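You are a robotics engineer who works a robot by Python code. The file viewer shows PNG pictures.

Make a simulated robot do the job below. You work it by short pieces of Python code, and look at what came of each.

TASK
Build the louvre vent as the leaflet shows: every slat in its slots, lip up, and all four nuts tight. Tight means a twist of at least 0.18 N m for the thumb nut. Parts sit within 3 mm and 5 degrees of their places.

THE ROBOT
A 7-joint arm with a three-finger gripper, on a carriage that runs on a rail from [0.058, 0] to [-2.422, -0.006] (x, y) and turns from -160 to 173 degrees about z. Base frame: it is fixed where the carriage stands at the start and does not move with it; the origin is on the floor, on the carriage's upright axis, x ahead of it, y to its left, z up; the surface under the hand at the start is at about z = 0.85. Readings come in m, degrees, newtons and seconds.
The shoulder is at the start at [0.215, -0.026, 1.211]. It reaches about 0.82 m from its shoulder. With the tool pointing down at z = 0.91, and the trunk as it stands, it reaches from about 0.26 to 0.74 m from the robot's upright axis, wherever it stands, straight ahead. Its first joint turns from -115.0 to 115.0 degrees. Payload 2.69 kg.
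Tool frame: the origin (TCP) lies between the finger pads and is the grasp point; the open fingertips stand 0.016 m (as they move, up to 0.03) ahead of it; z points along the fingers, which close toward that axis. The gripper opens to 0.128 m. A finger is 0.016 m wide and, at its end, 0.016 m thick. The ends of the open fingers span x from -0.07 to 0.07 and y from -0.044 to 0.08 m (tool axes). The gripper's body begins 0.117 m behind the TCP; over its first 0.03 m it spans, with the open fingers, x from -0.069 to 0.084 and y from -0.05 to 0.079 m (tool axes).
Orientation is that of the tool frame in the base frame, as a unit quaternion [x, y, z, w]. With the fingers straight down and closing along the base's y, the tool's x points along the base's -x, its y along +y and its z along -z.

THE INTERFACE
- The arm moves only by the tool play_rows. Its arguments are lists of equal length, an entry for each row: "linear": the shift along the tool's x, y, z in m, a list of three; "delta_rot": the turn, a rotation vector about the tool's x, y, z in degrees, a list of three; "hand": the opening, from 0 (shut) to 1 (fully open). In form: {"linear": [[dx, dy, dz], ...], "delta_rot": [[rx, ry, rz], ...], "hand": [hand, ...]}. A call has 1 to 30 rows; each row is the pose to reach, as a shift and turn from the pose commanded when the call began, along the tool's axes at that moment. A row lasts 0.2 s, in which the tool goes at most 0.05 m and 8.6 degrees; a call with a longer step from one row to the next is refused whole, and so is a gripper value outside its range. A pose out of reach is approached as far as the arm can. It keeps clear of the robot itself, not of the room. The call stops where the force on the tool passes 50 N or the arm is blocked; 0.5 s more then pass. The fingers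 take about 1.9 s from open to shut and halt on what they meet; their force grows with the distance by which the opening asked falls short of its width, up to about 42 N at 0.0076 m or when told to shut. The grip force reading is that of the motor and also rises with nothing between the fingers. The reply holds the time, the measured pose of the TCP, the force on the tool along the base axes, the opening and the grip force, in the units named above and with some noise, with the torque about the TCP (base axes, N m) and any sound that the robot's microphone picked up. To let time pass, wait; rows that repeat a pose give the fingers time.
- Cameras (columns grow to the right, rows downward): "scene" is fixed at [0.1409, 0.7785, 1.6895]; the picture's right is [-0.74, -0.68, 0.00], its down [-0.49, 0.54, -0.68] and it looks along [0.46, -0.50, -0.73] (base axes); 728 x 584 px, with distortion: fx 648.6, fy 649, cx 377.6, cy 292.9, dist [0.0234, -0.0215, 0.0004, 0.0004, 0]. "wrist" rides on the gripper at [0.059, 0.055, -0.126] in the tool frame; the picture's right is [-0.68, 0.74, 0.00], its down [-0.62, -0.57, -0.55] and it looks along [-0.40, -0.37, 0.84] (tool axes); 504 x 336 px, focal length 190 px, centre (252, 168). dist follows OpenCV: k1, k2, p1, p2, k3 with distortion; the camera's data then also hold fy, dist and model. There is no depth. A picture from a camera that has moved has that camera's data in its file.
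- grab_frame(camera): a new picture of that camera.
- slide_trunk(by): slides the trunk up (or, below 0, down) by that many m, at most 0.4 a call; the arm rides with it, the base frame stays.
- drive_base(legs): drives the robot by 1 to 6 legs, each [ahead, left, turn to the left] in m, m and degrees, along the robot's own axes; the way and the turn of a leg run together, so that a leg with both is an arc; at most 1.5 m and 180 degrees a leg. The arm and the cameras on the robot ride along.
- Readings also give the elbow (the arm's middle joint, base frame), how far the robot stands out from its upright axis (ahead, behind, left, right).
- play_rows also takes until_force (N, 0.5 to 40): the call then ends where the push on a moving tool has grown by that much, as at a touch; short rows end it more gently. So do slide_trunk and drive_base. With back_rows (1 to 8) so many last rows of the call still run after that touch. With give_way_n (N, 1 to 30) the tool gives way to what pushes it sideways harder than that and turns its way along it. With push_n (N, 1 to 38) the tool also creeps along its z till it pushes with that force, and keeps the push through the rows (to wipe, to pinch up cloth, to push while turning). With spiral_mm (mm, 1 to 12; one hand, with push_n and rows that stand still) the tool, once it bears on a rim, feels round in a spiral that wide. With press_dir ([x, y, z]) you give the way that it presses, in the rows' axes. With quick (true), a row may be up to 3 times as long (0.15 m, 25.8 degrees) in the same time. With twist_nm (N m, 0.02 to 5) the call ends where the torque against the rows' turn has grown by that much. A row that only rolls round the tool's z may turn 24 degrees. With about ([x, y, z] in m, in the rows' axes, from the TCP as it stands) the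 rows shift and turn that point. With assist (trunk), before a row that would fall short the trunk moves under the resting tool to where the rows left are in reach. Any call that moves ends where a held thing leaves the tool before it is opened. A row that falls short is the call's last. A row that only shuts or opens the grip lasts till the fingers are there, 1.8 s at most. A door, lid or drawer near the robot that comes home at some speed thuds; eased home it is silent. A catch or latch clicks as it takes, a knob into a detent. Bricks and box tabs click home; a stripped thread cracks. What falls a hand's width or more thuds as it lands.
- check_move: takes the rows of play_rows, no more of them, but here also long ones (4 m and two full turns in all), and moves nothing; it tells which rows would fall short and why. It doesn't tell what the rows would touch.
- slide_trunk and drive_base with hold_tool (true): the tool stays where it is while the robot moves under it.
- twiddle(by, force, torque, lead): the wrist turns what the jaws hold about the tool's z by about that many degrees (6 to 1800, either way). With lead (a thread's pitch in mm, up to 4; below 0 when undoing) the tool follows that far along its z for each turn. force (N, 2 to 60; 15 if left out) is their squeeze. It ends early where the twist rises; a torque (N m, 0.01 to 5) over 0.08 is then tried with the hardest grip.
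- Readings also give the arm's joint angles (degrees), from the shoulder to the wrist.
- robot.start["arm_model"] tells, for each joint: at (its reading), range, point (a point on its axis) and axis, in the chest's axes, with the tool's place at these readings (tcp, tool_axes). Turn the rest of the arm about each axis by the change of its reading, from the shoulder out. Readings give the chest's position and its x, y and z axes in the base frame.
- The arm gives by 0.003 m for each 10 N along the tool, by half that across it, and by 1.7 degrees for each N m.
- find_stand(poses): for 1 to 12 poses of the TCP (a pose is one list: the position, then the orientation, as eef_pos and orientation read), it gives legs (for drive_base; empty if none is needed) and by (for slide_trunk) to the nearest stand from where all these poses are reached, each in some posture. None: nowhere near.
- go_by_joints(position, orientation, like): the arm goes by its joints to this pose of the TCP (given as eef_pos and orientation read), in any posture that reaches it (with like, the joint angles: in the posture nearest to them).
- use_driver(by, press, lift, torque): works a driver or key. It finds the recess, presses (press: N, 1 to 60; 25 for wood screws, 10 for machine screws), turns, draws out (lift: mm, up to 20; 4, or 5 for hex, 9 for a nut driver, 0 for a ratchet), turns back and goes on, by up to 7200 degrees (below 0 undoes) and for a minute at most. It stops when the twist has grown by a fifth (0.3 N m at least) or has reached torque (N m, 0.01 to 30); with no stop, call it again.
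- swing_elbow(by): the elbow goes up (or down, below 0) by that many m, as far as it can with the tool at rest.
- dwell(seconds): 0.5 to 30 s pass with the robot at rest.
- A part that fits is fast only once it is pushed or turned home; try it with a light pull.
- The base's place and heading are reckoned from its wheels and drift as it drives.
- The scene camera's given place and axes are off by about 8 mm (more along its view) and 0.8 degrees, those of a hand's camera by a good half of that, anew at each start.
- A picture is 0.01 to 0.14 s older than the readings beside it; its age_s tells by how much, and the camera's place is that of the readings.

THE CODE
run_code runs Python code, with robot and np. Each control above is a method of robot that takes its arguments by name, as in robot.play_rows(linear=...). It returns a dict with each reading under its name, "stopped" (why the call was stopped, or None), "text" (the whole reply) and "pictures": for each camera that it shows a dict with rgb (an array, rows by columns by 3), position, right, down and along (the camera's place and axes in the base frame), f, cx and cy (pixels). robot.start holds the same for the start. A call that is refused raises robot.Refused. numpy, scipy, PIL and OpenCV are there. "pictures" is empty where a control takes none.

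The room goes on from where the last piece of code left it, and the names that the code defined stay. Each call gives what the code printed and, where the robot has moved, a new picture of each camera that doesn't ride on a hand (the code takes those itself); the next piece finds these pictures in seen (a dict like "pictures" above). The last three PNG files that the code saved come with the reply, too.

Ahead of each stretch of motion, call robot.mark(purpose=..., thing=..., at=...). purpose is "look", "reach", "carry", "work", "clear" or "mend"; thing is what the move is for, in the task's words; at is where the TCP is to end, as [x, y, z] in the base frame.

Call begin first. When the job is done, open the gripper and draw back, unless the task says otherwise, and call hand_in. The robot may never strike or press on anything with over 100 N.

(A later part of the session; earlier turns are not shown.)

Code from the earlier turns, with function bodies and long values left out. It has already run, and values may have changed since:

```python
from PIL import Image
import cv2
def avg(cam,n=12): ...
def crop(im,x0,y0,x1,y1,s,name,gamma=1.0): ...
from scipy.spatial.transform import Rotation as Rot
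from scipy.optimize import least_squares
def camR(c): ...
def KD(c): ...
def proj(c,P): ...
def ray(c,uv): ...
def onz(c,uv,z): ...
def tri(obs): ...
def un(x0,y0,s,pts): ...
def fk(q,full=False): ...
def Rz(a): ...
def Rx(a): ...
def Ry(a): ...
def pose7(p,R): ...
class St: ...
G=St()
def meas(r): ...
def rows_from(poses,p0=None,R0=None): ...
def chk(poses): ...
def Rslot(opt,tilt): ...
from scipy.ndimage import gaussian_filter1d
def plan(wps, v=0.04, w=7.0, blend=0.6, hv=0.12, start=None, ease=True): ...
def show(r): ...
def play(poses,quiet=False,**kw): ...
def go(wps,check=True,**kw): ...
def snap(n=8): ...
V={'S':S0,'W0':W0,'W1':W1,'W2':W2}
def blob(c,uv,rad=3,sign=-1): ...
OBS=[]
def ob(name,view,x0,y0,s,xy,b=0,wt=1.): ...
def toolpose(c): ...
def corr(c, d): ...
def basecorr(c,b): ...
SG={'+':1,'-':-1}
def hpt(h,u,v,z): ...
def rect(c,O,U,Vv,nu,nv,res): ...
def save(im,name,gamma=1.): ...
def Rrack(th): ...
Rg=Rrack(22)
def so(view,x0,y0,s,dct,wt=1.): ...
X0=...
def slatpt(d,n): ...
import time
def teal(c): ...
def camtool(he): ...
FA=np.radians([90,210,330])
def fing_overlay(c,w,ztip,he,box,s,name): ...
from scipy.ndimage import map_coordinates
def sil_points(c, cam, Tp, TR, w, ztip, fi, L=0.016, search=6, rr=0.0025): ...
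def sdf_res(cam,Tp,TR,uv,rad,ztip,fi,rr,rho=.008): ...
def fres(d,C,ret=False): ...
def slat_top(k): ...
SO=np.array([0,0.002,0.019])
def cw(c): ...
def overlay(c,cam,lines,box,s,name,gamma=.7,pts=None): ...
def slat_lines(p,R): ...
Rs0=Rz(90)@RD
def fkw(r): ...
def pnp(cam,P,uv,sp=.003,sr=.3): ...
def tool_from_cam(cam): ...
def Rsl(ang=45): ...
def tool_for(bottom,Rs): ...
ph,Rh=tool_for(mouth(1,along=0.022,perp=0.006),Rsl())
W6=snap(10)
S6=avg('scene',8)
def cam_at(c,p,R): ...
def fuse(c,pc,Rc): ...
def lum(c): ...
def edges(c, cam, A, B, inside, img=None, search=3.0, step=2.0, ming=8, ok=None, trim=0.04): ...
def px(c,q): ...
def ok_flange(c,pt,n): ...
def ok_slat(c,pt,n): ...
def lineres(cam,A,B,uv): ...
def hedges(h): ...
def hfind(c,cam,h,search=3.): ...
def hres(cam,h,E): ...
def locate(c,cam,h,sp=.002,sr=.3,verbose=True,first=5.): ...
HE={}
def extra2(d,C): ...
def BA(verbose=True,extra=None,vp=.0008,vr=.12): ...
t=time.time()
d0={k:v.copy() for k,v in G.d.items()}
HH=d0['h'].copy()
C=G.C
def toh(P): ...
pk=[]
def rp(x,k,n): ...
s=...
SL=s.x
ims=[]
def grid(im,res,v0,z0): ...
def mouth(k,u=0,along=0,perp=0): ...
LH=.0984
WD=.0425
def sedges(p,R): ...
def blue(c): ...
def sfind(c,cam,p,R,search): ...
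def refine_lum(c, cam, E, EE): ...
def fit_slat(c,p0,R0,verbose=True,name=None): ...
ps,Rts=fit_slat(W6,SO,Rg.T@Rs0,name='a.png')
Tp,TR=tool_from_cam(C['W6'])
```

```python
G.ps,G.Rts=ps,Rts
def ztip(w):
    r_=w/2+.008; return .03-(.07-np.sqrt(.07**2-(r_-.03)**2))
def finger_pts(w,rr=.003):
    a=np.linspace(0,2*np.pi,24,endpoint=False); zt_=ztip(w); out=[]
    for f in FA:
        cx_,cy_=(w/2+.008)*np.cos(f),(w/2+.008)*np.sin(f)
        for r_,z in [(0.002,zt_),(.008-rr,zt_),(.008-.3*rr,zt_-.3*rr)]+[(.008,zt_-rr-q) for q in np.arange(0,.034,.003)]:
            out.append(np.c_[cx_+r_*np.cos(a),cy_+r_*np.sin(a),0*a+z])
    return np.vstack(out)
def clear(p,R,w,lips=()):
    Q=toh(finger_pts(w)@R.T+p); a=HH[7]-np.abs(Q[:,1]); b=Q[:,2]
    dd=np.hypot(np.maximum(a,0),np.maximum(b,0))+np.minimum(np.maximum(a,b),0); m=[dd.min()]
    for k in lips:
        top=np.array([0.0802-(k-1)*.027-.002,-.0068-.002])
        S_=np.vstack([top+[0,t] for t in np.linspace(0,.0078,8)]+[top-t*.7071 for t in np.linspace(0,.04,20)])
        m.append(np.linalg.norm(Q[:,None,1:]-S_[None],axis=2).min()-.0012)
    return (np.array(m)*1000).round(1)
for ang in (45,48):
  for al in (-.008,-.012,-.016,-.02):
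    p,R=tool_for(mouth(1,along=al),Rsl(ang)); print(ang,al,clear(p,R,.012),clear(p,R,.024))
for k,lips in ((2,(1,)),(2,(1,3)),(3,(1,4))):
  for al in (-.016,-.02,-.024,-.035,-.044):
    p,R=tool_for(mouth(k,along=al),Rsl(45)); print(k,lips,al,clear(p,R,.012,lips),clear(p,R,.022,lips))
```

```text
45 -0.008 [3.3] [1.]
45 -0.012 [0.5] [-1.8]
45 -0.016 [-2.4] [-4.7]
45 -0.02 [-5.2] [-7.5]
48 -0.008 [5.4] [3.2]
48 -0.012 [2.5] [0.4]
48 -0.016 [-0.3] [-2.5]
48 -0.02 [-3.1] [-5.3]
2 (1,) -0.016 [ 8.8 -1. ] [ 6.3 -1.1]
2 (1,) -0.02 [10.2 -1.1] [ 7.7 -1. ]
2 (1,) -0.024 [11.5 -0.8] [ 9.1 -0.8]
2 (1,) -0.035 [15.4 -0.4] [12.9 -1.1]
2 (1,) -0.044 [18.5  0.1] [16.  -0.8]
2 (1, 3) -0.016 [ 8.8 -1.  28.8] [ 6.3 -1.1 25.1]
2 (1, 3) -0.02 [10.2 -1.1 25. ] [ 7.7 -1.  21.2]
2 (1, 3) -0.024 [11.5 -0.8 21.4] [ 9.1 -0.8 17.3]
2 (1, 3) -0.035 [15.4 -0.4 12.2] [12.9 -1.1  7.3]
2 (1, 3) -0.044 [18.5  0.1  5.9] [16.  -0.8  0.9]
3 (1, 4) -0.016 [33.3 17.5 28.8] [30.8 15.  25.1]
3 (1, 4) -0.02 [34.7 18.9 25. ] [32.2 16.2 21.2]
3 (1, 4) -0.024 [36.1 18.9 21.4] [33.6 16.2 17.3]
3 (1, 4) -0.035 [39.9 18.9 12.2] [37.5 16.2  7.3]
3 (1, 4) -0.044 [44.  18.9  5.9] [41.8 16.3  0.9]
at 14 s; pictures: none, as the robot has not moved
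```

```python
def set_offset(Tp,TR):
    G.op=Tp-G.p; G.oR=TR@G.R.T
    print('true-cmd mm',(G.op*1000).round(1),np.degrees(Rot.from_matrix(G.oR).as_rotvec()).round(2))
def cmd(p,R): return np.array(p)-G.op,G.oR.T@R
set_offset(Tp,TR)
def sl(k,al,ang=45,perp=0,u=0): return cmd(*tool_for(mouth(k,u=u,along=al,perp=perp),Rsl(ang)))
a=sl(1,.011,46.5,0.0005); b=sl(1,-.0095,46.5)
robot.mark(purpose='carry',thing='first slat',at=b[0].tolist())
r=go([(*a,0),(*b,0)],v=0.005,w=2,until_force=3.0,blend=.3)
def snap(n=8):
    c=avg('wrist',n); c['r']=G.last; return fuse(c,G.p,G.R)
def survey(c,name='a.png',slat=True):
    c2,E=locate(c,cw(c),HH); Tp,TR=tool_from_cam(c2)
    if slat:
        p,R=fit_slat(c,G.ps,G.Rts)
        for sx in(1,-1):
            q=toh(Tp+TR@(p+R@[sx*LH,0,WD])); print('corner',q,'line v at mouth level',(q[1]-(q[2]+.0068)).round(4))
        print('slant',np.degrees(np.arcsin(-(TR@R)[2,2])).round(1))
        return Tp,TR,p,R
    return Tp,TR
W7=snap(6); _=survey(W7)
overlay(W7,cw(W7),[],(100,0,400,240),5,'a.png',.9)
```

```text
true-cmd mm [-0.4  0.7 -0.1] [-0.11 -0.24 -0.26]
t 16.5 p [0.534, 0.3082, 0.9301] F [-0.3, 0.4, -1.2] T [0.02, 0.02, -0.01] w 0.0119 gf 41.4 q [-0.3, -9.2, 54.9, 93.4, -39.7, 57.1, -138.3] stop None
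   | joints allow a turn about the tool's z of: [360.0, -30.0]
   err mm [ 2.3  0.7 -0.4] deg [-0.07 -0.41  0.25]
edges [14, 54, 68, 32, 16, 0, 64, 33] mad 0.09 shift mm [ 0.8  1.  -0. ] deg [ 0.17 -0.14  0.15]
slat edges [87, 22, 19, 71] mad 0.09 p mm [ 0.3  2.1 19.1] rot [-20.09  -0.01   0.09] sd [0.37 0.2  0.38] [0.22 0.35 0.24]
corner [ 0.0993  0.0735 -0.0128] line v at mouth level 0.0795
corner [-0.0975  0.0728 -0.0143] line v at mouth level 0.0802
slant 46.7
at 17 s; pictures: scene, a.png
```

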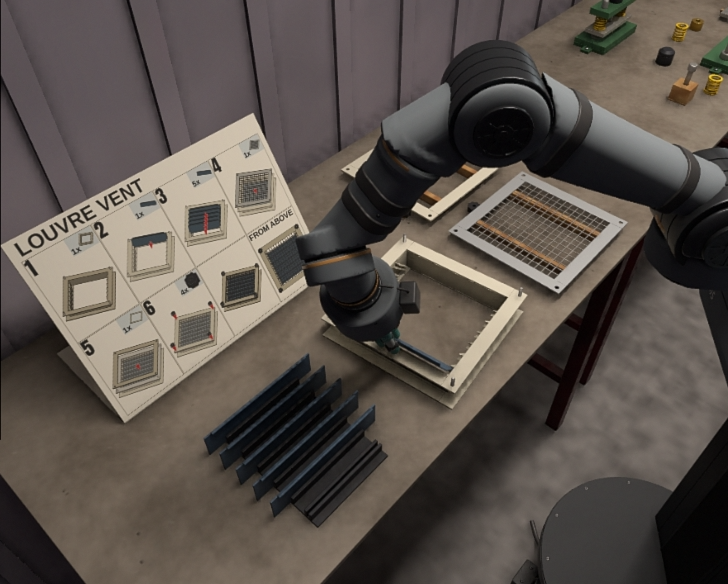

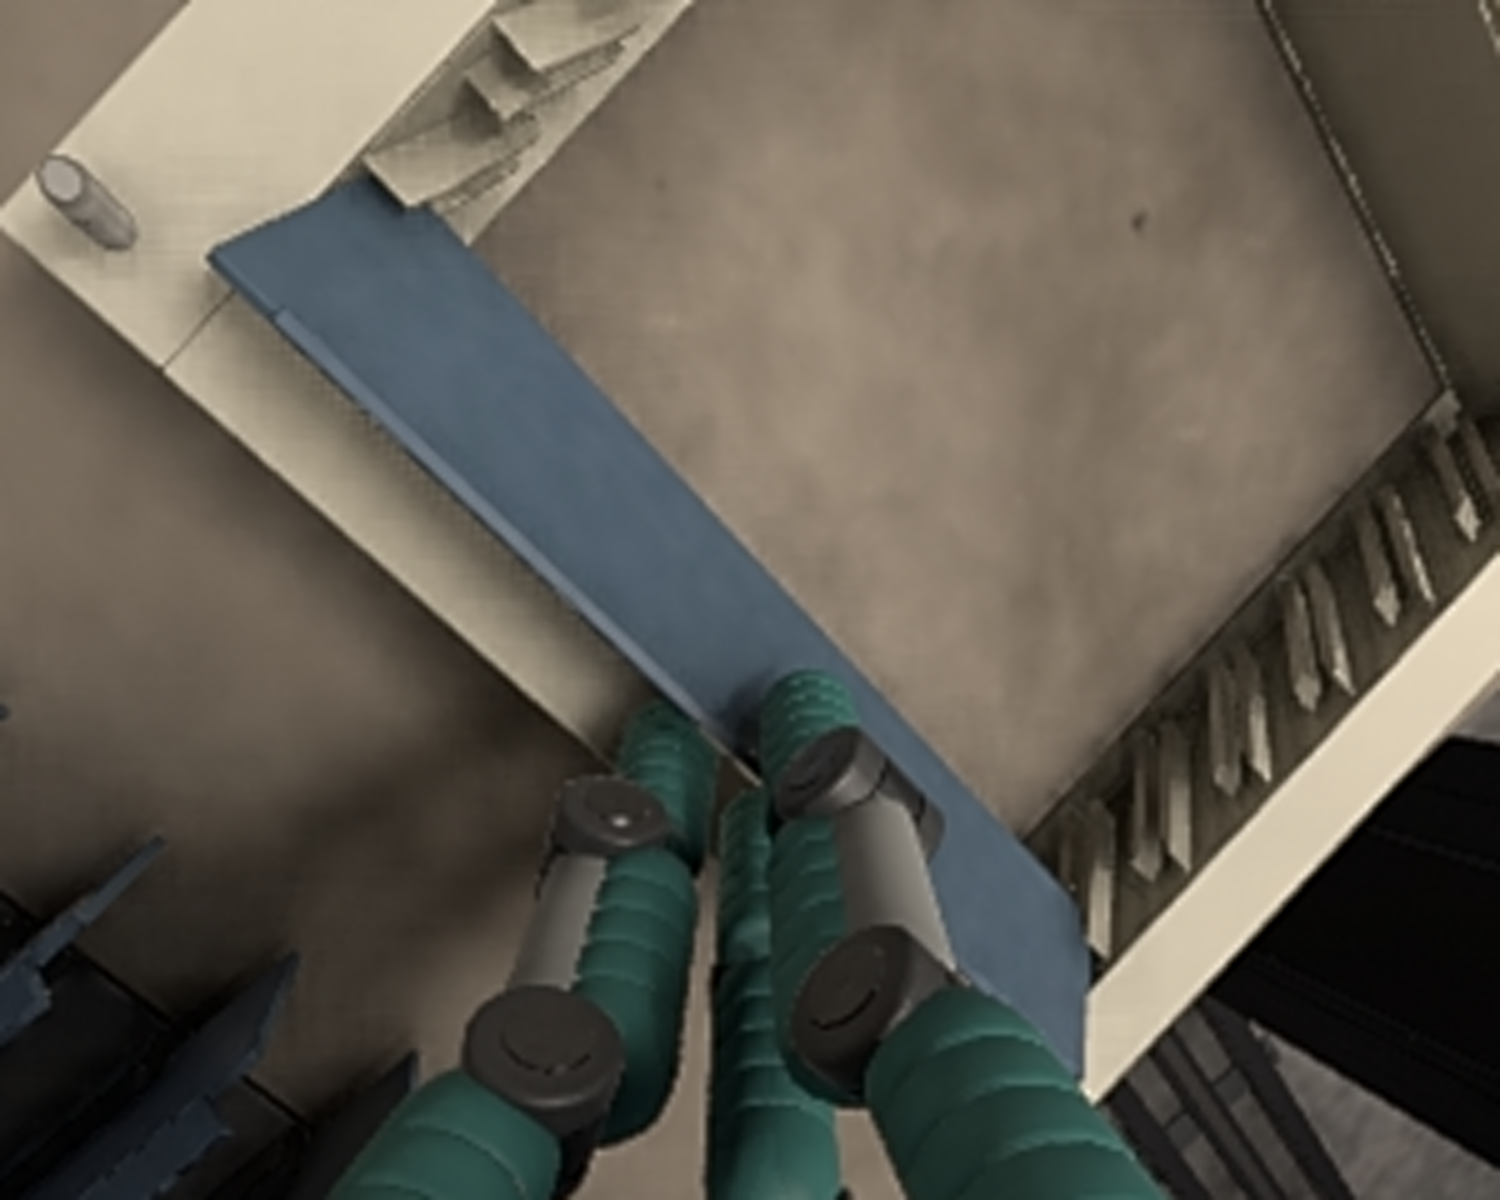

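```python
robot.mark(purpose='clear',thing='first slat',at=(G.p+G.R@[0,.0015,0]).tolist())
r=play([(G.p+G.R@[0,.0005,0],G.R,0.12),(G.p+G.R@[0,.0015,0],G.R,0.18),(G.p+G.R@[0,.0015,0],G.R,0.18),(G.p+G.R@[0,.0015,0],G.R,0.18)])
W8=snap(6); c2,E=locate(W8,cw(W8),HH)
def home(k,al=-.045):
    Rs=Rsl(45); return mouth(k,along=al)-WD*Rs[:,2],Rs
overlay(W8,c2,slat_lines(*home(1)),(100,0,400,240),5,'a.png',.9)
```

```text
t 17.7 p [0.5336, 0.3069, 0.9293] F [0.1, -0.2, -0.4] T [0.02, -0.01, -0.03] w 0.0226 gf 0.0 q [-0.2, -9.2, 54.9, 93.5, -39.8, 57.0, -138.2] stop None
   | mean force: [-0.37, 0.11, 0.42]
   | joints allow a turn about the tool's z of: [360.0, -30.0]
   err mm [ 1.7  0.7 -1.8] deg [-0.07 -0.41  0.25]
edges [16, 55, 63, 33, 20, 46, 65, 33] mad 0.09 shift mm [ 0.5  0.8 -0.4] deg [ 0.2  -0.12  0.12]
at 18 s; pictures: scene, a.png
```

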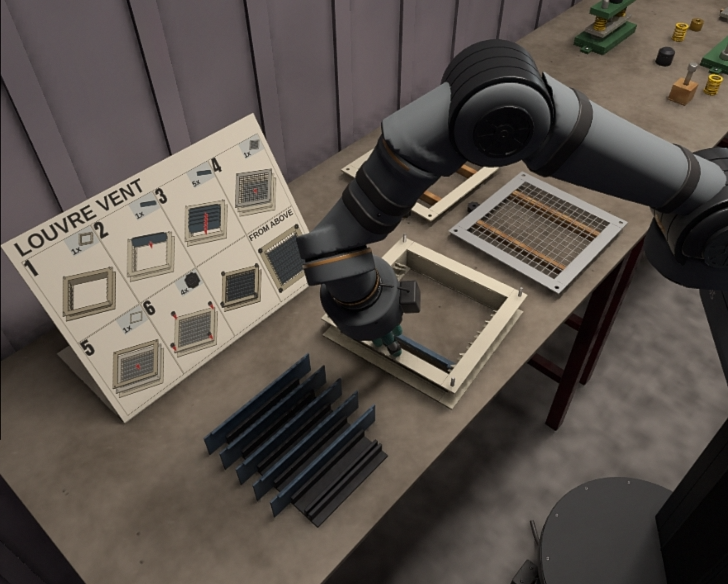

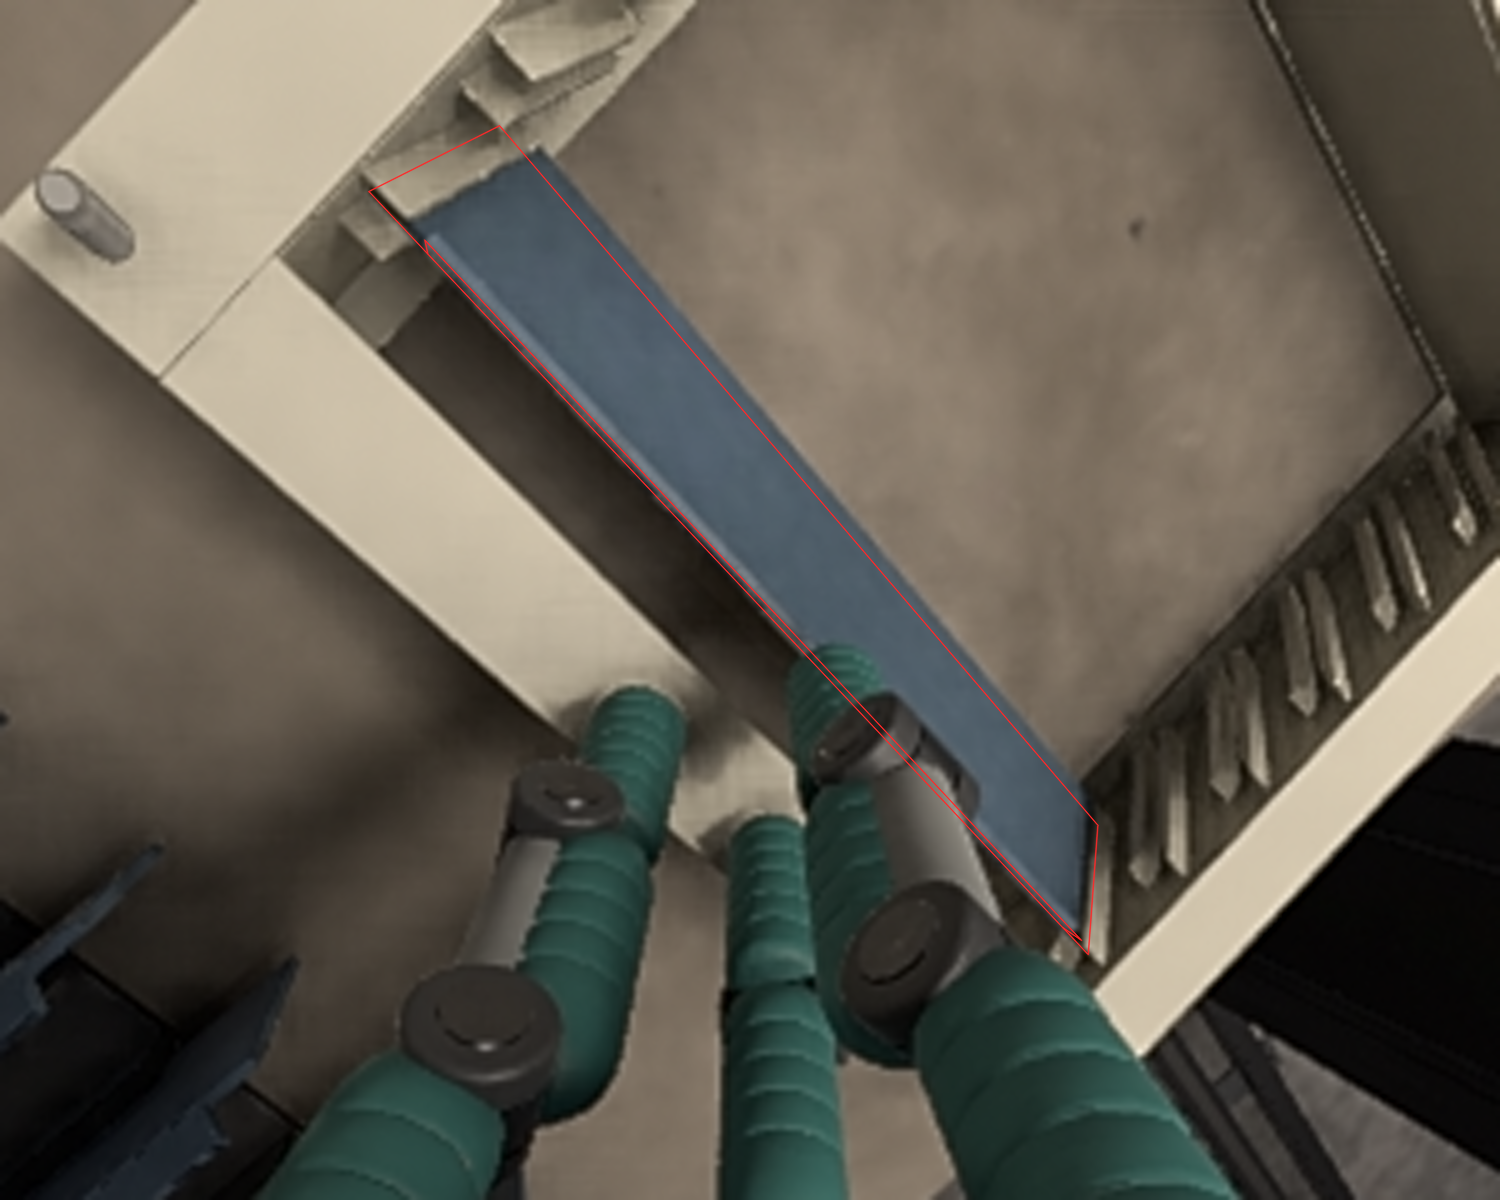

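```python
def seated(c,cam,k,lipside=True):
    # how far down its slots a slat lies, at either end, from its lower edge
    def pr(x):
        Rs=Rsl(45); a,b=mouth(k,u=LH,along=x[0],perp=-.0008),mouth(k,u=-LH,along=x[1],perp=-.0008)
        ex=(a-b)/np.linalg.norm(a-b); ez=np.cross(ex,Rs[:,1]); R=np.c_[ex,Rs[:,1],ez]
        return (a+b)/2-WD*ez,R
    x=np.array([-.048,-.048])
    for sr in (6,3):
        EE=sedges(*pr(x))[:1]; E=refine_lum(c,cam,[edges(c,cam,*EE[0],img=blue(c),search=sr,ming=6,ok=ok_slat,trim=.06)],EE)
        if len(E[0])<10: print('no edge',len(E[0])); return
        x=least_squares(lambda x:lineres(cam,*sedges(*pr(x))[0][:2],E[0]),x,loss='cauchy',f_scale=.5,x_scale=.001).x
    print('slat',k,'depth mm',(x*1000).round(1),len(E[0])); return x
seated(W8,c2,1)
Rg=Rrack(21)
def pick(k):
    gp=slat_top(k)-Rg@SO
    robot.mark(purpose='reach',thing='slat',at=gp.tolist())
    up=G.p-0.025*G.R[:,2]+[0,0,.012]
    pr_=gp-0.04*Rg[:,2]
    ps=plan([(up,G.R,G.hand,0.6),(pr_+[0,-0.01,0.01],Rg,0.27),(gp-0.02*Rg[:,2],Rg,0.27,0.5),(gp,Rg,0.27,0.3)],w=7.5)
    t=chk(ps); assert 'every row' in t,t
    ps+=[(gp,Rg,0.27),(gp,Rg,0.0)]
    print(len(ps),'rows'); return play(ps)
def carry(k):
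    ph,Rh=tool_for(mouth(k,along=0.018,perp=0.003),Rsl(46))
    robot.mark(purpose='carry',thing='slat',at=ph.tolist())
    via=ph+[0,0.012,0.03]
    if k>2: via[1]=max(via[1],0.315)
    return go([(G.p+[0,0,0.022],Rg,0,0.35),(G.p+[0,0,0.07],Rg,0,0.8),(via,Rh,0),(ph,Rh,0,0.6)],w=7.5)
r=pick(2)
c=snap(6); _=fit_slat(c,SO,Rg.T@Rs0); overlay(c,cw(c),[],(60,0,360,230),4,'a.png',.6)
```

```text
slat 1 depth mm [-53.3 -52. ] 68
22 rows
t 23.3 p [0.4757, 0.4908, 0.9166] F [-2.4, 0.1, 0.3] T [0.04, 0.13, -0.04] w 0.0124 gf 42.3 q [-26.4, 4.1, 52.5, 103.9, -62.5, 24.6, 14.2] stop None
   | mean force: [-0.77, 0.07, 0.18]
   | joints allow a turn about the tool's z of: [220.0, -180.0]
   err mm [ 0.5 -0.8 -0.9] deg [-0.01  0.3   0.08]
slat edges [4, 23, 17, 1] mad 0.06 p mm [-0.7  2.5 18.9] rot [-19.66   0.2    0.27] sd [0.61 0.38 1.74] [0.55 0.34 0.47]
at 23 s; pictures: scene, a.png
```

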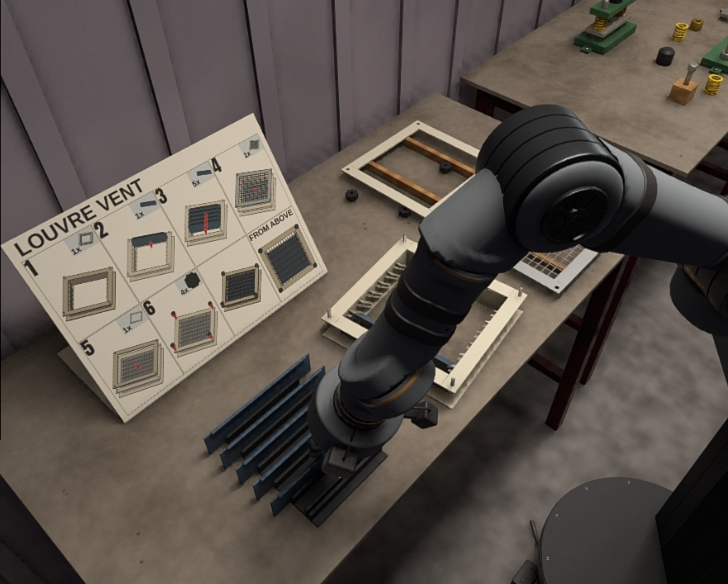

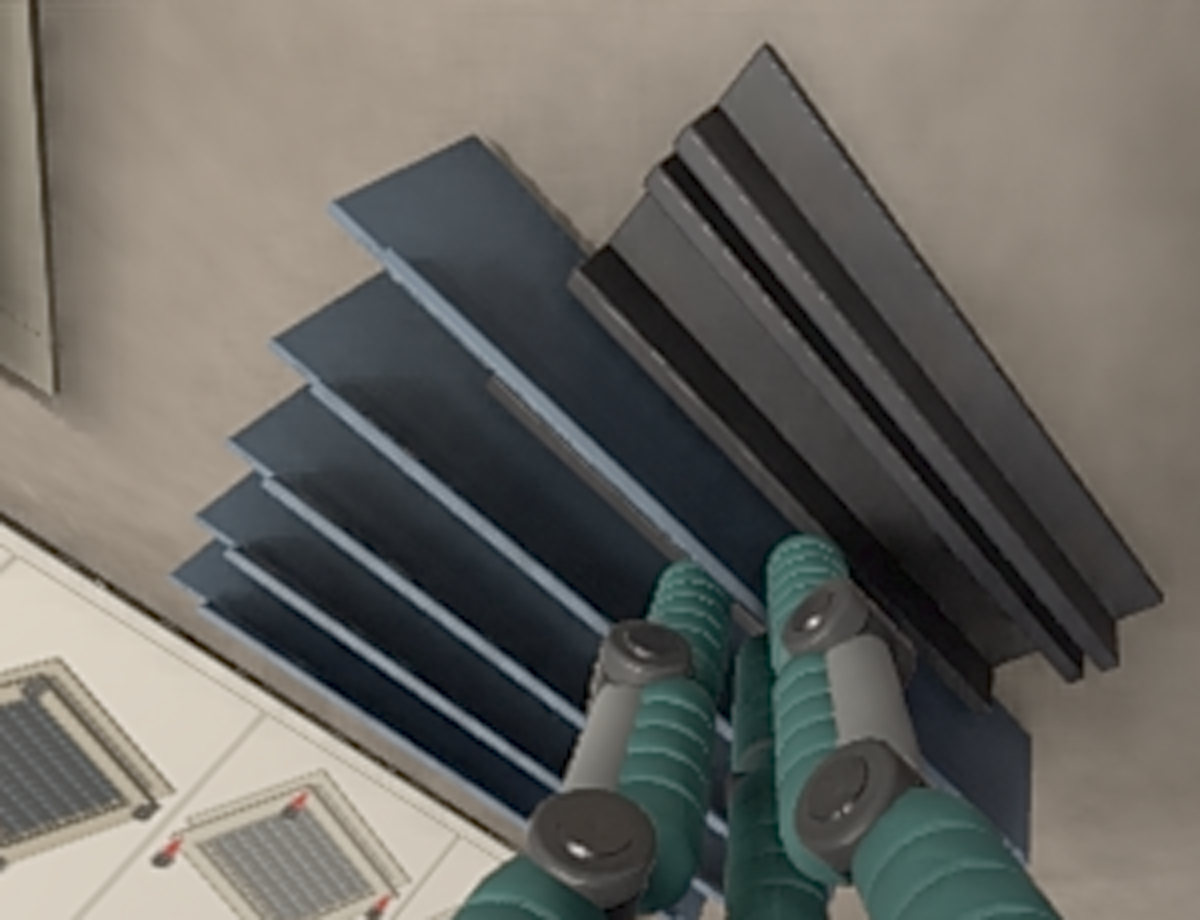

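```python
G.ps=np.array([-.0003,.002,.019]); G.Rts=Rx(-20.2)
r=carry(2)
c=snap(6); Tp,TR,ps,Rts=survey(c)
overlay(c,camtool(G.d['he']),slat_lines(ps,Rts),(60,0,400,260),4,'a.png',.9)
```

```text
t 27.8 p [0.5352, 0.2973, 0.95] F [-0.3, -0.3, -0.5] T [0.04, 0.0, 0.02] w 0.0124 gf 42.0 q [0.4, -9.2, 51.8, 94.6, -40.3, 60.0, -140.2] stop None
   | joints allow a turn about the tool's z of: [360.0, -30.0]
   err mm [ 2.1 -1.9 -1.7] deg [ 0.1   0.03 -0.19]
edges [30, 45, 62, 37, 18, 0, 57, 38] mad 0.07 shift mm [ 0.4 -0.4  0.1] deg [ 0.07 -0.12  0.2 ]
slat edges [86, 15, 6, 69] mad 0.1 p mm [ 0.8  0.4 21.8] rot [-32.36  -1.03  -0.68] sd [0.56 0.34 0.61] [0.46 0.51 0.41]
corner [0.0995 0.0567 0.0087] line v at mouth level 0.0412
corner [-0.0973  0.0583  0.0125] line v at mouth level 0.039
slant 33.8
at 28 s; pictures: scene, a.png
```

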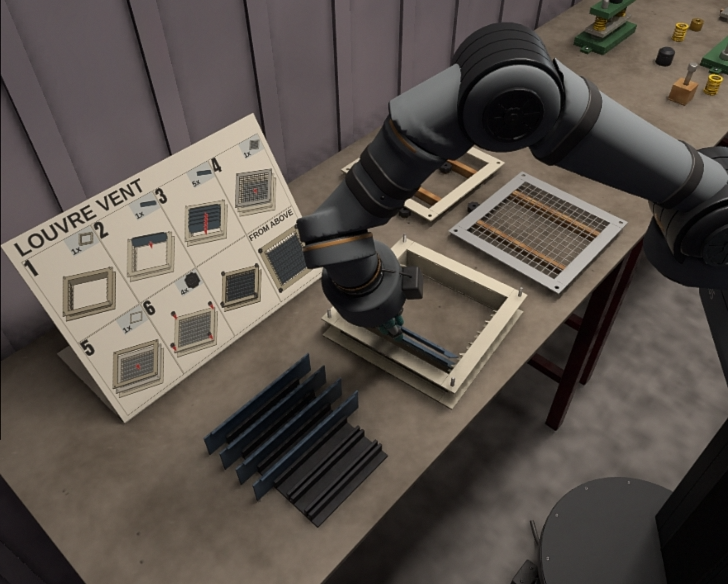

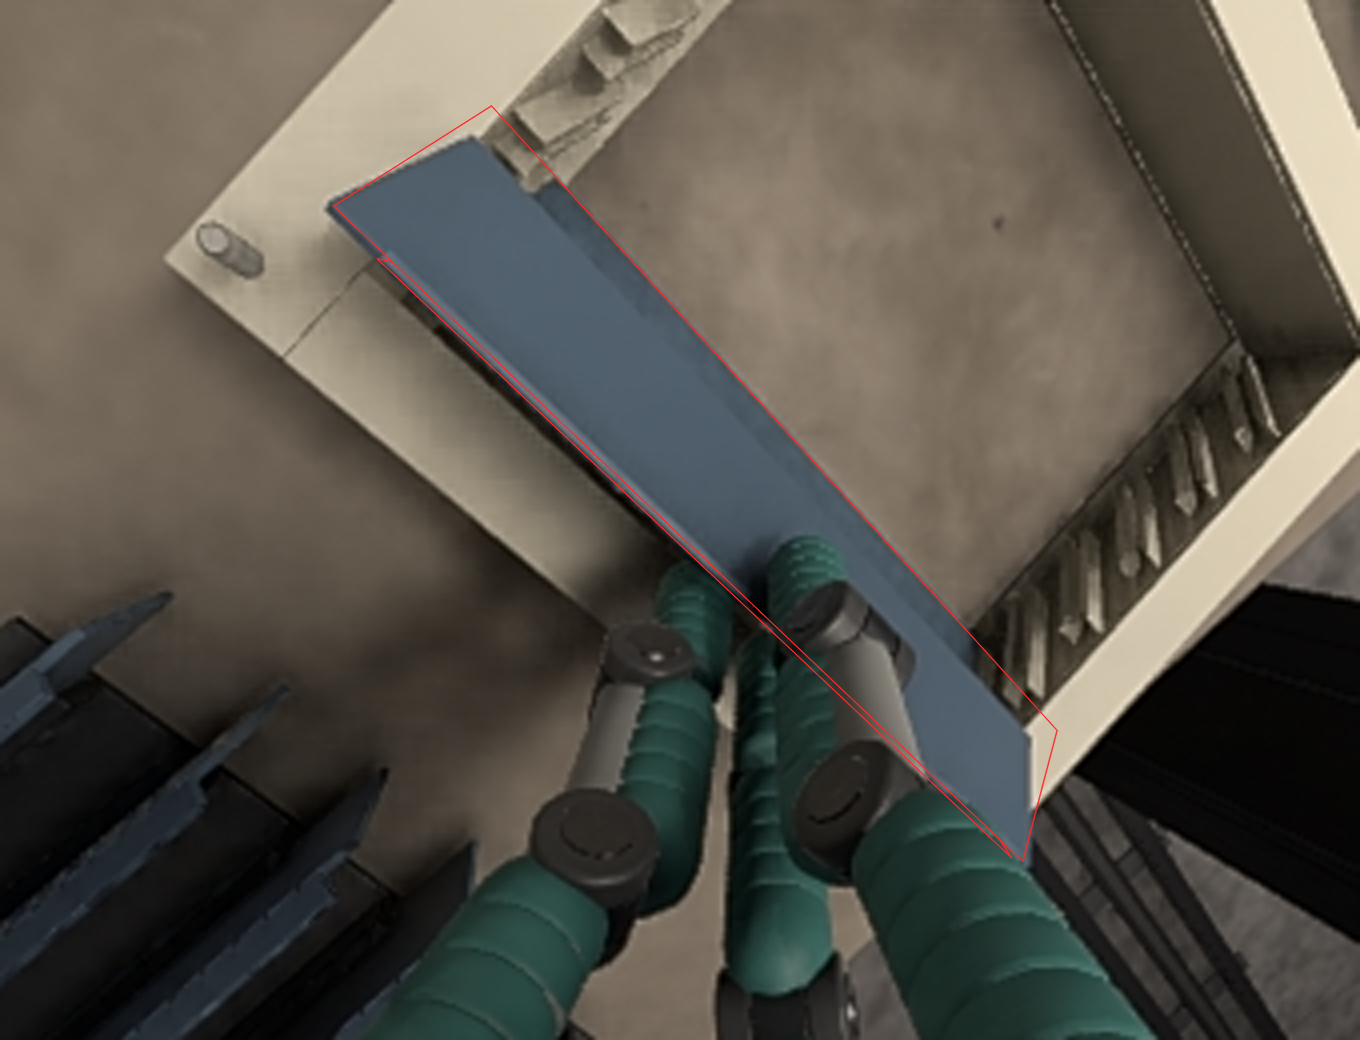

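```python
def fit_slat(c,p0,R0,verbose=True,name=None,srs=(2.5,2,1.5)):
    ct=camtool(G.d['he']); x=np.zeros(6)
    def pr(x): return p0+x[:3],R0@Rot.from_rotvec(x[3:]).as_matrix()
    for sr in srs:
        p,R=pr(x); EE=sedges(p,R)
        E=refine_lum(c,ct,[edges(c,ct,A,B,I,img=blue(c),search=sr,step=1.,ming=6,ok=ok_slat,trim=.015 if i in(0,3) else .06) for i,(A,B,I) in enumerate(EE)],EE)
        def f(x):
            return np.concatenate([lineres(ct,A,B,uv)/.4 for (A,B,I),uv in zip(sedges(*pr(x)),E) if len(uv)>2]+[x[:3]/[.003,.0005,.0015],x[3:]/np.radians([2,1.5,.7])])
        s=least_squares(f,x,loss='cauchy',f_scale=1.5,x_scale='jac'); x=s.x
    p,R=pr(x); sd=np.sqrt(np.diag(np.linalg.inv(s.jac.T@s.jac)))
    if verbose: print('slat edges',[len(e) for e in E],'mad',np.median(np.abs(s.fun*.4)).round(2),'p mm',(p*1000).round(1),'rot',np.degrees(Rot.from_matrix(R).as_rotvec()).round(2),'sd',(sd[:3]*1000).round(2),np.degrees(sd[3:]).round(2))
    return p,R
Tp,TR,ps,Rts=survey(c)
overlay(c,camtool(G.d['he']),slat_lines(ps,Rts),(120,10,340,230),6,'a.png',.9)
s_=avg('scene',5); overlay(s_,G.C['S'],slat_lines(Tp+TR@ps,TR@Rts)+[(l,(0,255,0)) for l in slat_lines(*home(1,-.0495))],(370,315,470,395),12,'b.png')
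```

```text
edges [30, 45, 62, 37, 18, 0, 57, 38] mad 0.07 shift mm [ 0.4 -0.4  0.1] deg [ 0.07 -0.12  0.2 ]
slat edges [29, 34, 23, 79] mad 0.15 p mm [-0.4  1.9 18.4] rot [-20.34   0.13   0.18] sd [0.35 0.18 0.38] [0.31 0.28 0.21]
corner [0.0991 0.0625 0.008 ] line v at mouth level 0.0477
corner [-0.0977  0.0638  0.0069] line v at mouth level 0.0501
slant 45.8
at 28 s; pictures: a.png, b.png
```

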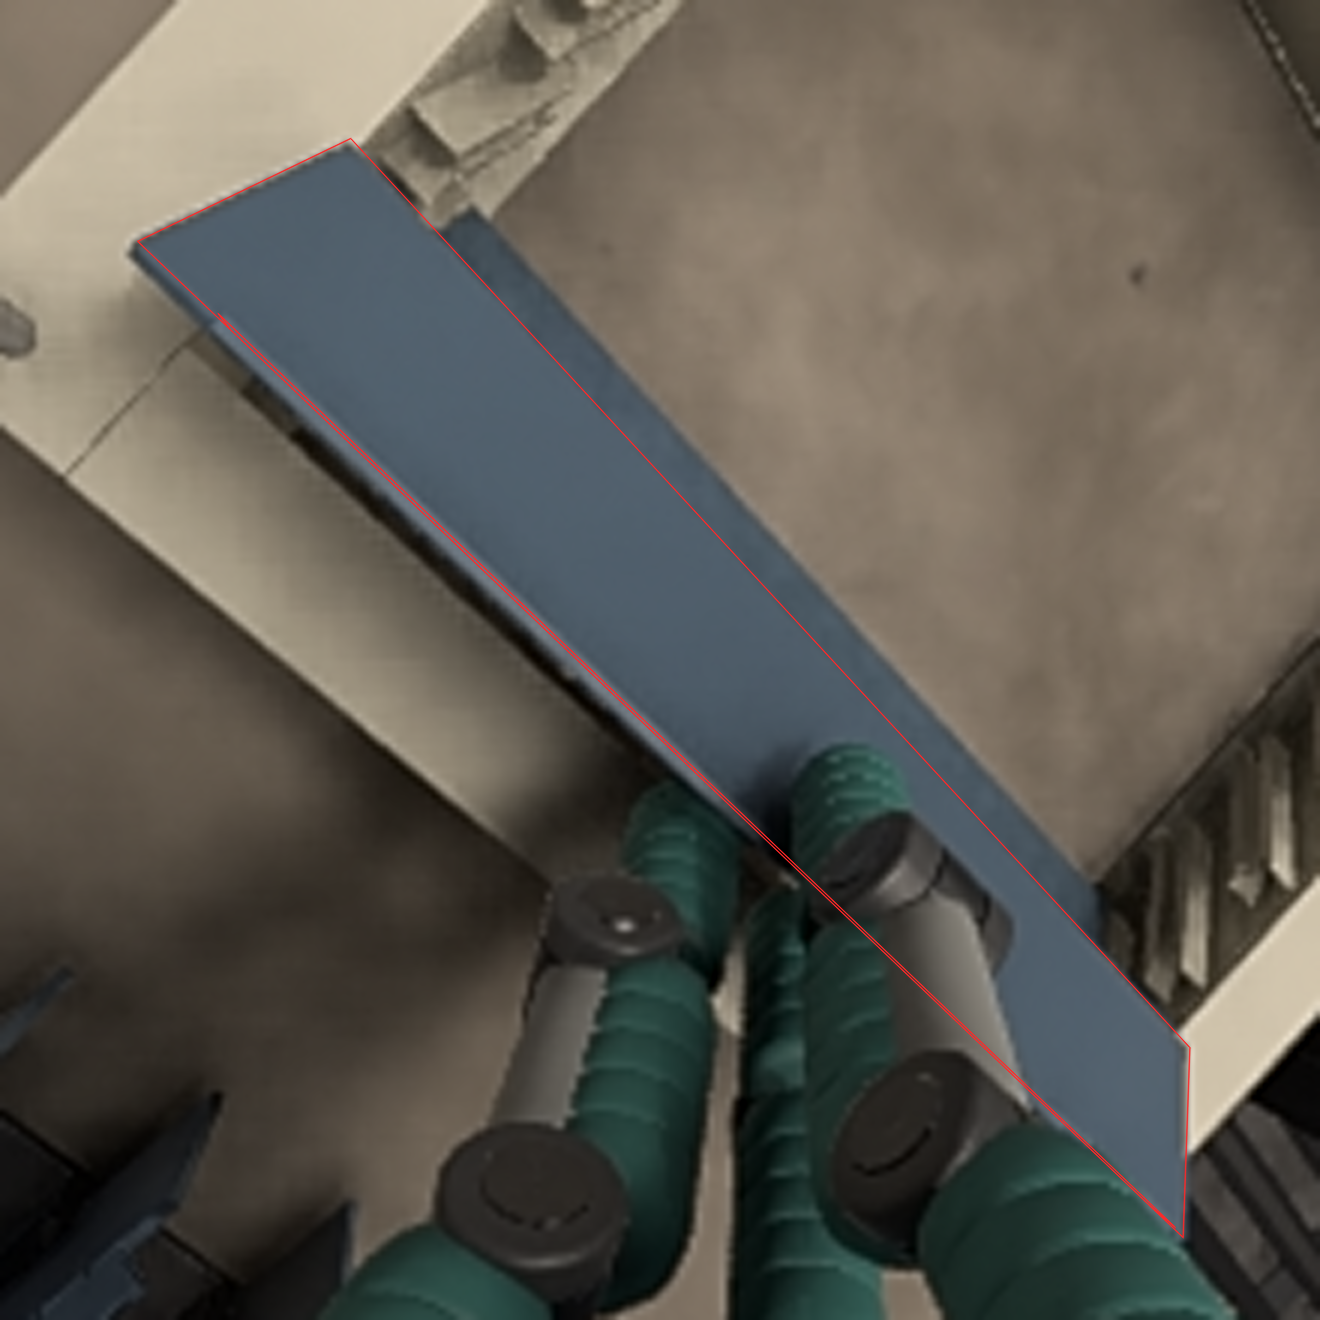

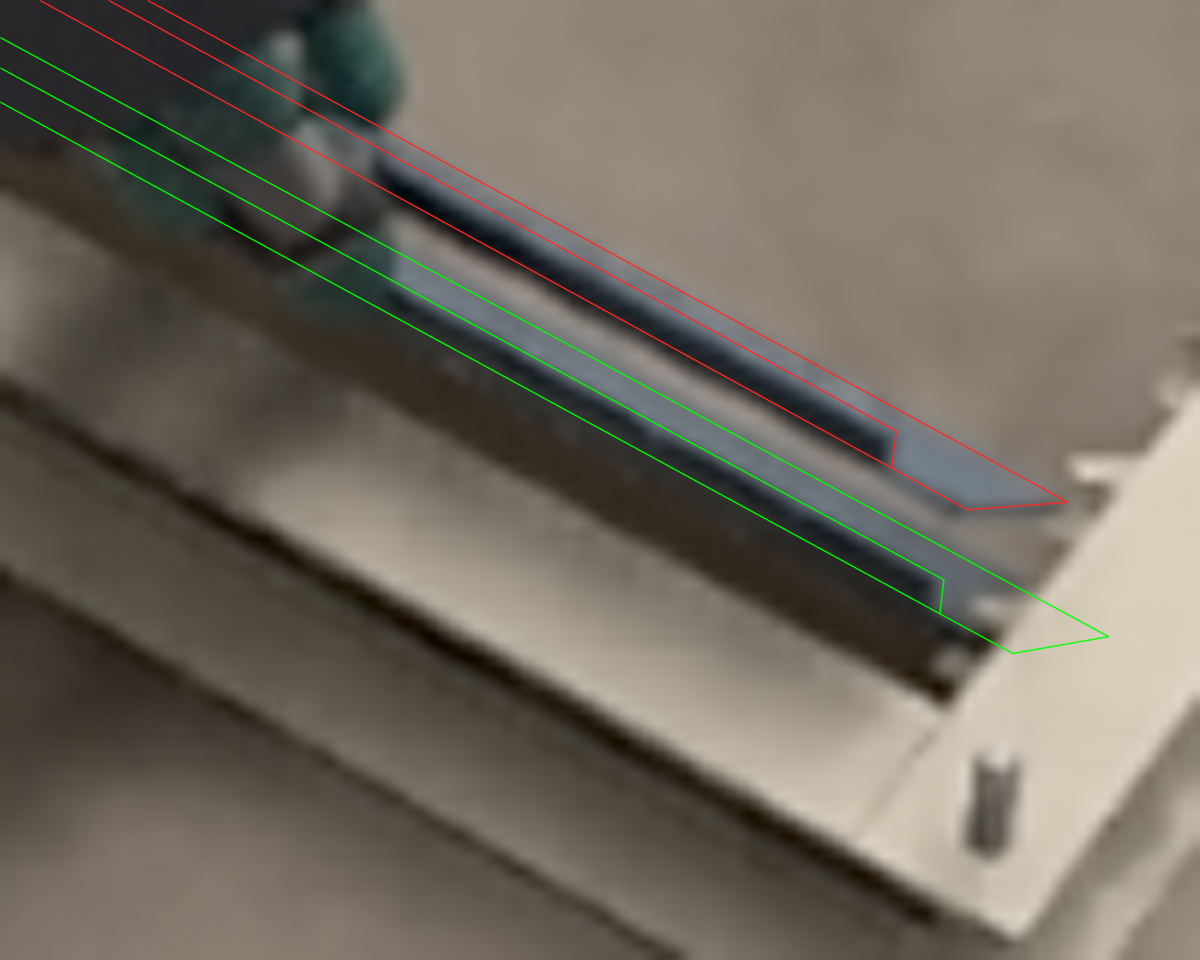

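```python
def clear(p,R,w,lips=()):
    Q=toh(finger_pts(w)@R.T+p); a=HH[7]-np.abs(Q[:,1]); b=Q[:,2]
    dd=np.hypot(np.maximum(a,0),np.maximum(b,0))+np.minimum(np.maximum(a,b),0); m=[dd.min()]
    for k in lips:
        top=np.array([0.0802-(k-1)*.027-.005,-.0068-.005])
        S_=np.vstack([top+[0,t] for t in np.linspace(0,.0078,8)]+[top-t*.7071 for t in np.linspace(0,.04,20)])
        m.append(np.linalg.norm(Q[:,None,1:]-S_[None],axis=2).min()-.0012)
    return (np.array(m)*1000).round(1)
G.ps,G.Rts=ps,Rts; set_offset(Tp,TR)
for al in (-.012,-.014,-.016,-.018):
    p,R=tool_for(mouth(2,along=al),Rsl(46.5)); print(al,clear(p,R,.012,(1,)),clear(p+R@[0,.0015,0],R,.023,(1,)))
def insert(k,al):
    a=sl(k,.010,46.5,0.0004); b=sl(k,al,46.5,-.0002)
    robot.mark(purpose='carry',thing='slat',at=b[0].tolist())
    r=go([(*a,0),(*b,0)],v=0.005,w=2,until_force=3.0,blend=.3)
    c=snap(4); Tp,TR,p,R=survey(c)
    q=[toh(Tp+TR@(p+R@[sx*LH,0,WD])) for sx in(1,-1)]
    off=[x[1]-(x[2]+.0068)-(0.0802-(k-1)*.027) for x in q]
    ok=r['stopped'] is None and max(np.abs(off))<.0025 and max(x[2] for x in q)<-.011
    print('in slots' if ok else 'CHECK',np.round(off,4)); return ok,c
def release(k):
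    robot.mark(purpose='clear',thing='slat',at=(G.p+G.R@[0,.0015,0]).tolist())
    e=G.p+G.R@[0,.0015,0]
    r=play([(G.p+G.R@[0,.0005,0],G.R,0.12),(e,G.R,0.18),(e,G.R,0.18),(e,G.R,0.18)])
    c=snap(5); c2,E=locate(c,cw(c),HH); x=seated(c,c2,k)
    overlay(c,c2,slat_lines(*home(k,-.0495)),(100,0,400,240),4,'a.png',.9); return x
ok,c=insert(2,-.0135)
if ok: x=release(2)
else: overlay(c,cw(c),[],(100,0,400,240),5,'a.png',.9)
```

```text
true-cmd mm [ 0.9 -0.7 -1.2] [-0.02 -0.1  -0.32]
-0.012 [8.3 6.5] [7.1 5.4]
-0.014 [9.  4.7] [7.7 3.6]
-0.016 [9.8 2.8] [8.5 1.7]
-0.018 [10.5  1. ] [ 9.3 -0.1]
t 28.9 p [0.5353, 0.2959, 0.9448] F [0.3, 0.8, -0.3] T [0.03, 0.01, 0.01] w 0.0124 gf 41.9 q [0.7, -9.2, 52.3, 94.9, -39.9, 58.7, -140.6] stop stopped in row 3: the force on the tool changed by as much as was asked; the commanded pose now lies on the row's line, as far along as the tool got
   | joints allow a turn about the tool's z of: [360.0, -30.0]
   | stopped in row 3: the force on the tool changed by as much as was asked; the commanded pose now lies on the row's line, as far along as the tool got
   err mm [ 0.5 16.5 16.6] deg [-0.22  0.01 -0.06]
edges [28, 44, 58, 38, 17, 0, 56, 39] mad 0.07 shift mm [ 0.2  1.2 -0.8] deg [0.07 0.02 0.03]
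slat edges [29, 34, 25, 91] mad 0.1 p mm [ 0.1  1.7 19.2] rot [-20.67   0.15   0.09] sd [0.31 0.17 0.35] [0.23 0.25 0.18]
corner [0.1001 0.0622 0.0018] line v at mouth level 0.0536
corner [-0.0967  0.061   0.0022] line v at mouth level 0.0521
slant 45.9
CHECK [ 0.0004 -0.0011]
at 29 s; pictures: scene, a.png
```

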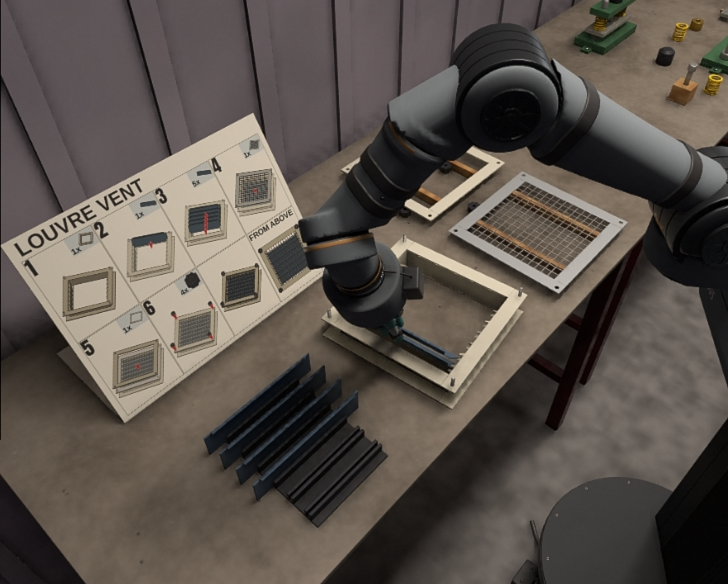

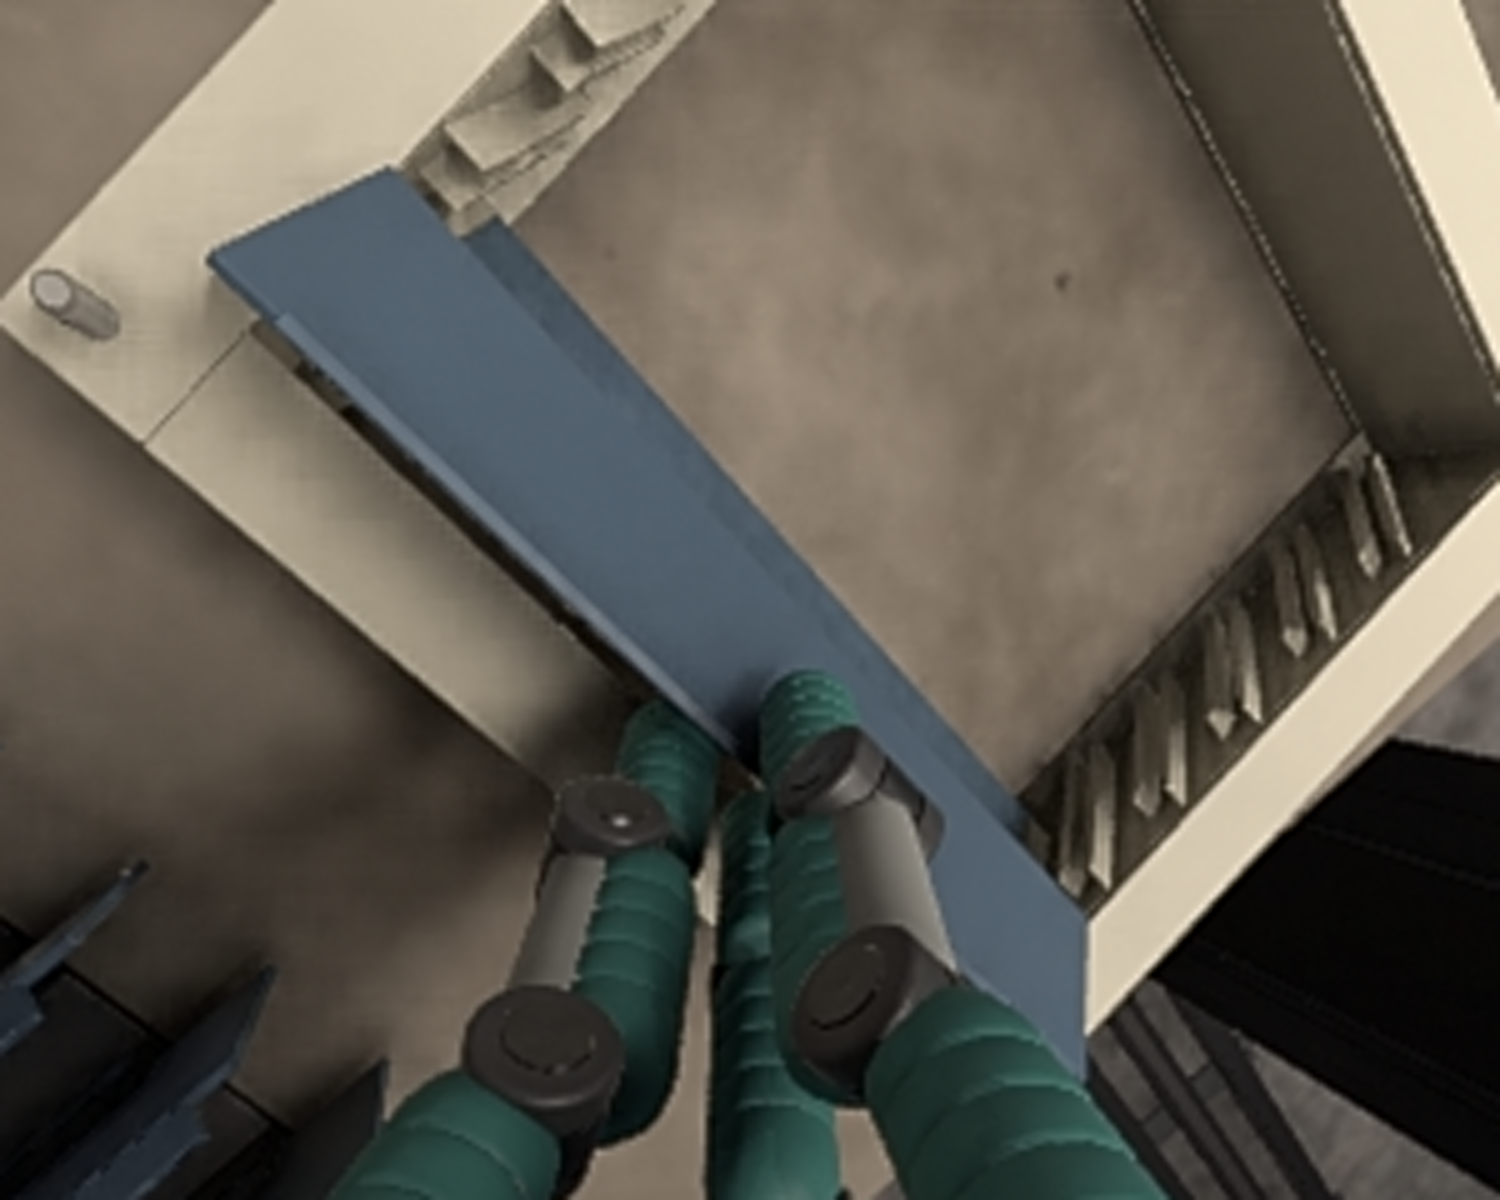

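```python
time.sleep(0.5)
c=snap(5); Tp,TR,ps,Rts=survey(c); G.ps,G.Rts=ps,Rts; set_offset(Tp,TR)
def insert(k,al,u=0,first=.011):
    a=sl(k,first,46.5,0.0004,u); b=sl(k,al,46.5,-.0002,u)
    robot.mark(purpose='carry',thing='slat',at=b[0].tolist())
    r=go([(*a,0,.5),(*b,0)],v=0.005,w=2,until_force=3.0,blend=.3)
    c=snap(4); Tp,TR,p,R=survey(c)
    q=[toh(Tp+TR@(p+R@[sx*LH,0,WD])) for sx in(1,-1)]
    off=[x[1]-(x[2]+.0068)-(0.0802-(k-1)*.027) for x in q]
    ok=r['stopped'] is None and max(np.abs(off))<.0025 and max(x[2] for x in q)<-.011
    print('in slots' if ok else 'CHECK',np.round(off,4)); return ok,c
ok,c=insert(2,-.015,u=-.0003,first=.012)
if ok: x=release(2)
else: overlay(c,cw(c),[],(100,0,400,240),5,'a.png',.9)
```

```text
edges [28, 43, 57, 38, 17, 0, 56, 39] mad 0.07 shift mm [ 0.2  1.2 -0.8] deg [0.07 0.02 0.03]
slat edges [30, 34, 26, 93] mad 0.1 p mm [ 0.1  1.7 19.1] rot [-20.63   0.2    0.11] sd [0.3  0.16 0.34] [0.22 0.25 0.18]
corner [0.1001 0.0622 0.0019] line v at mouth level 0.0535
corner [-0.0967  0.061   0.0021] line v at mouth level 0.0521
slant 45.9
true-cmd mm [-0.7  1.   1.1] [-0.09 -0.06 -0.  ]
t 30.7 p [0.5357, 0.2856, 0.9339] F [1.9, 0.2, -0.3] T [-0.02, 0.0, 0.04] w 0.0124 gf 42.2 q [1.8, -9.4, 52.2, 98.6, -39.9, 53.5, -137.3] stop stopped in row 6: the force on the tool changed by as much as was asked; the commanded pose now lies on the row's line, as far along as the tool got
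   | joints allow a turn about the tool's z of: [360.0, -30.0]
   | stopped in row 6: the force on the tool changed by as much as was asked; the commanded pose now lies on the row's line, as far along as the tool got
   err mm [-0.1  9.1  8.3] deg [ 0.28 -0.32  0.29]
edges [29, 45, 58, 39, 19, 35, 54, 41] mad 0.07 shift mm [ 2.5  1.6 -0.2] deg [ 0.12 -0.12  0.1 ]
slat edges [126, 27, 28, 101] mad 0.18 p mm [-0.5  2.  18.1] rot [-20.38   0.69   0.36] sd [0.31 0.17 0.34] [0.19 0.29 0.2 ]
corner [ 0.0975  0.0513 -0.0066] line v at mouth level 0.051
corner [-0.0993  0.0504 -0.0101] line v at mouth level 0.0538
slant 47.0
CHECK [-0.0022  0.0006]
at 31 s; pictures: scene, a.png
```

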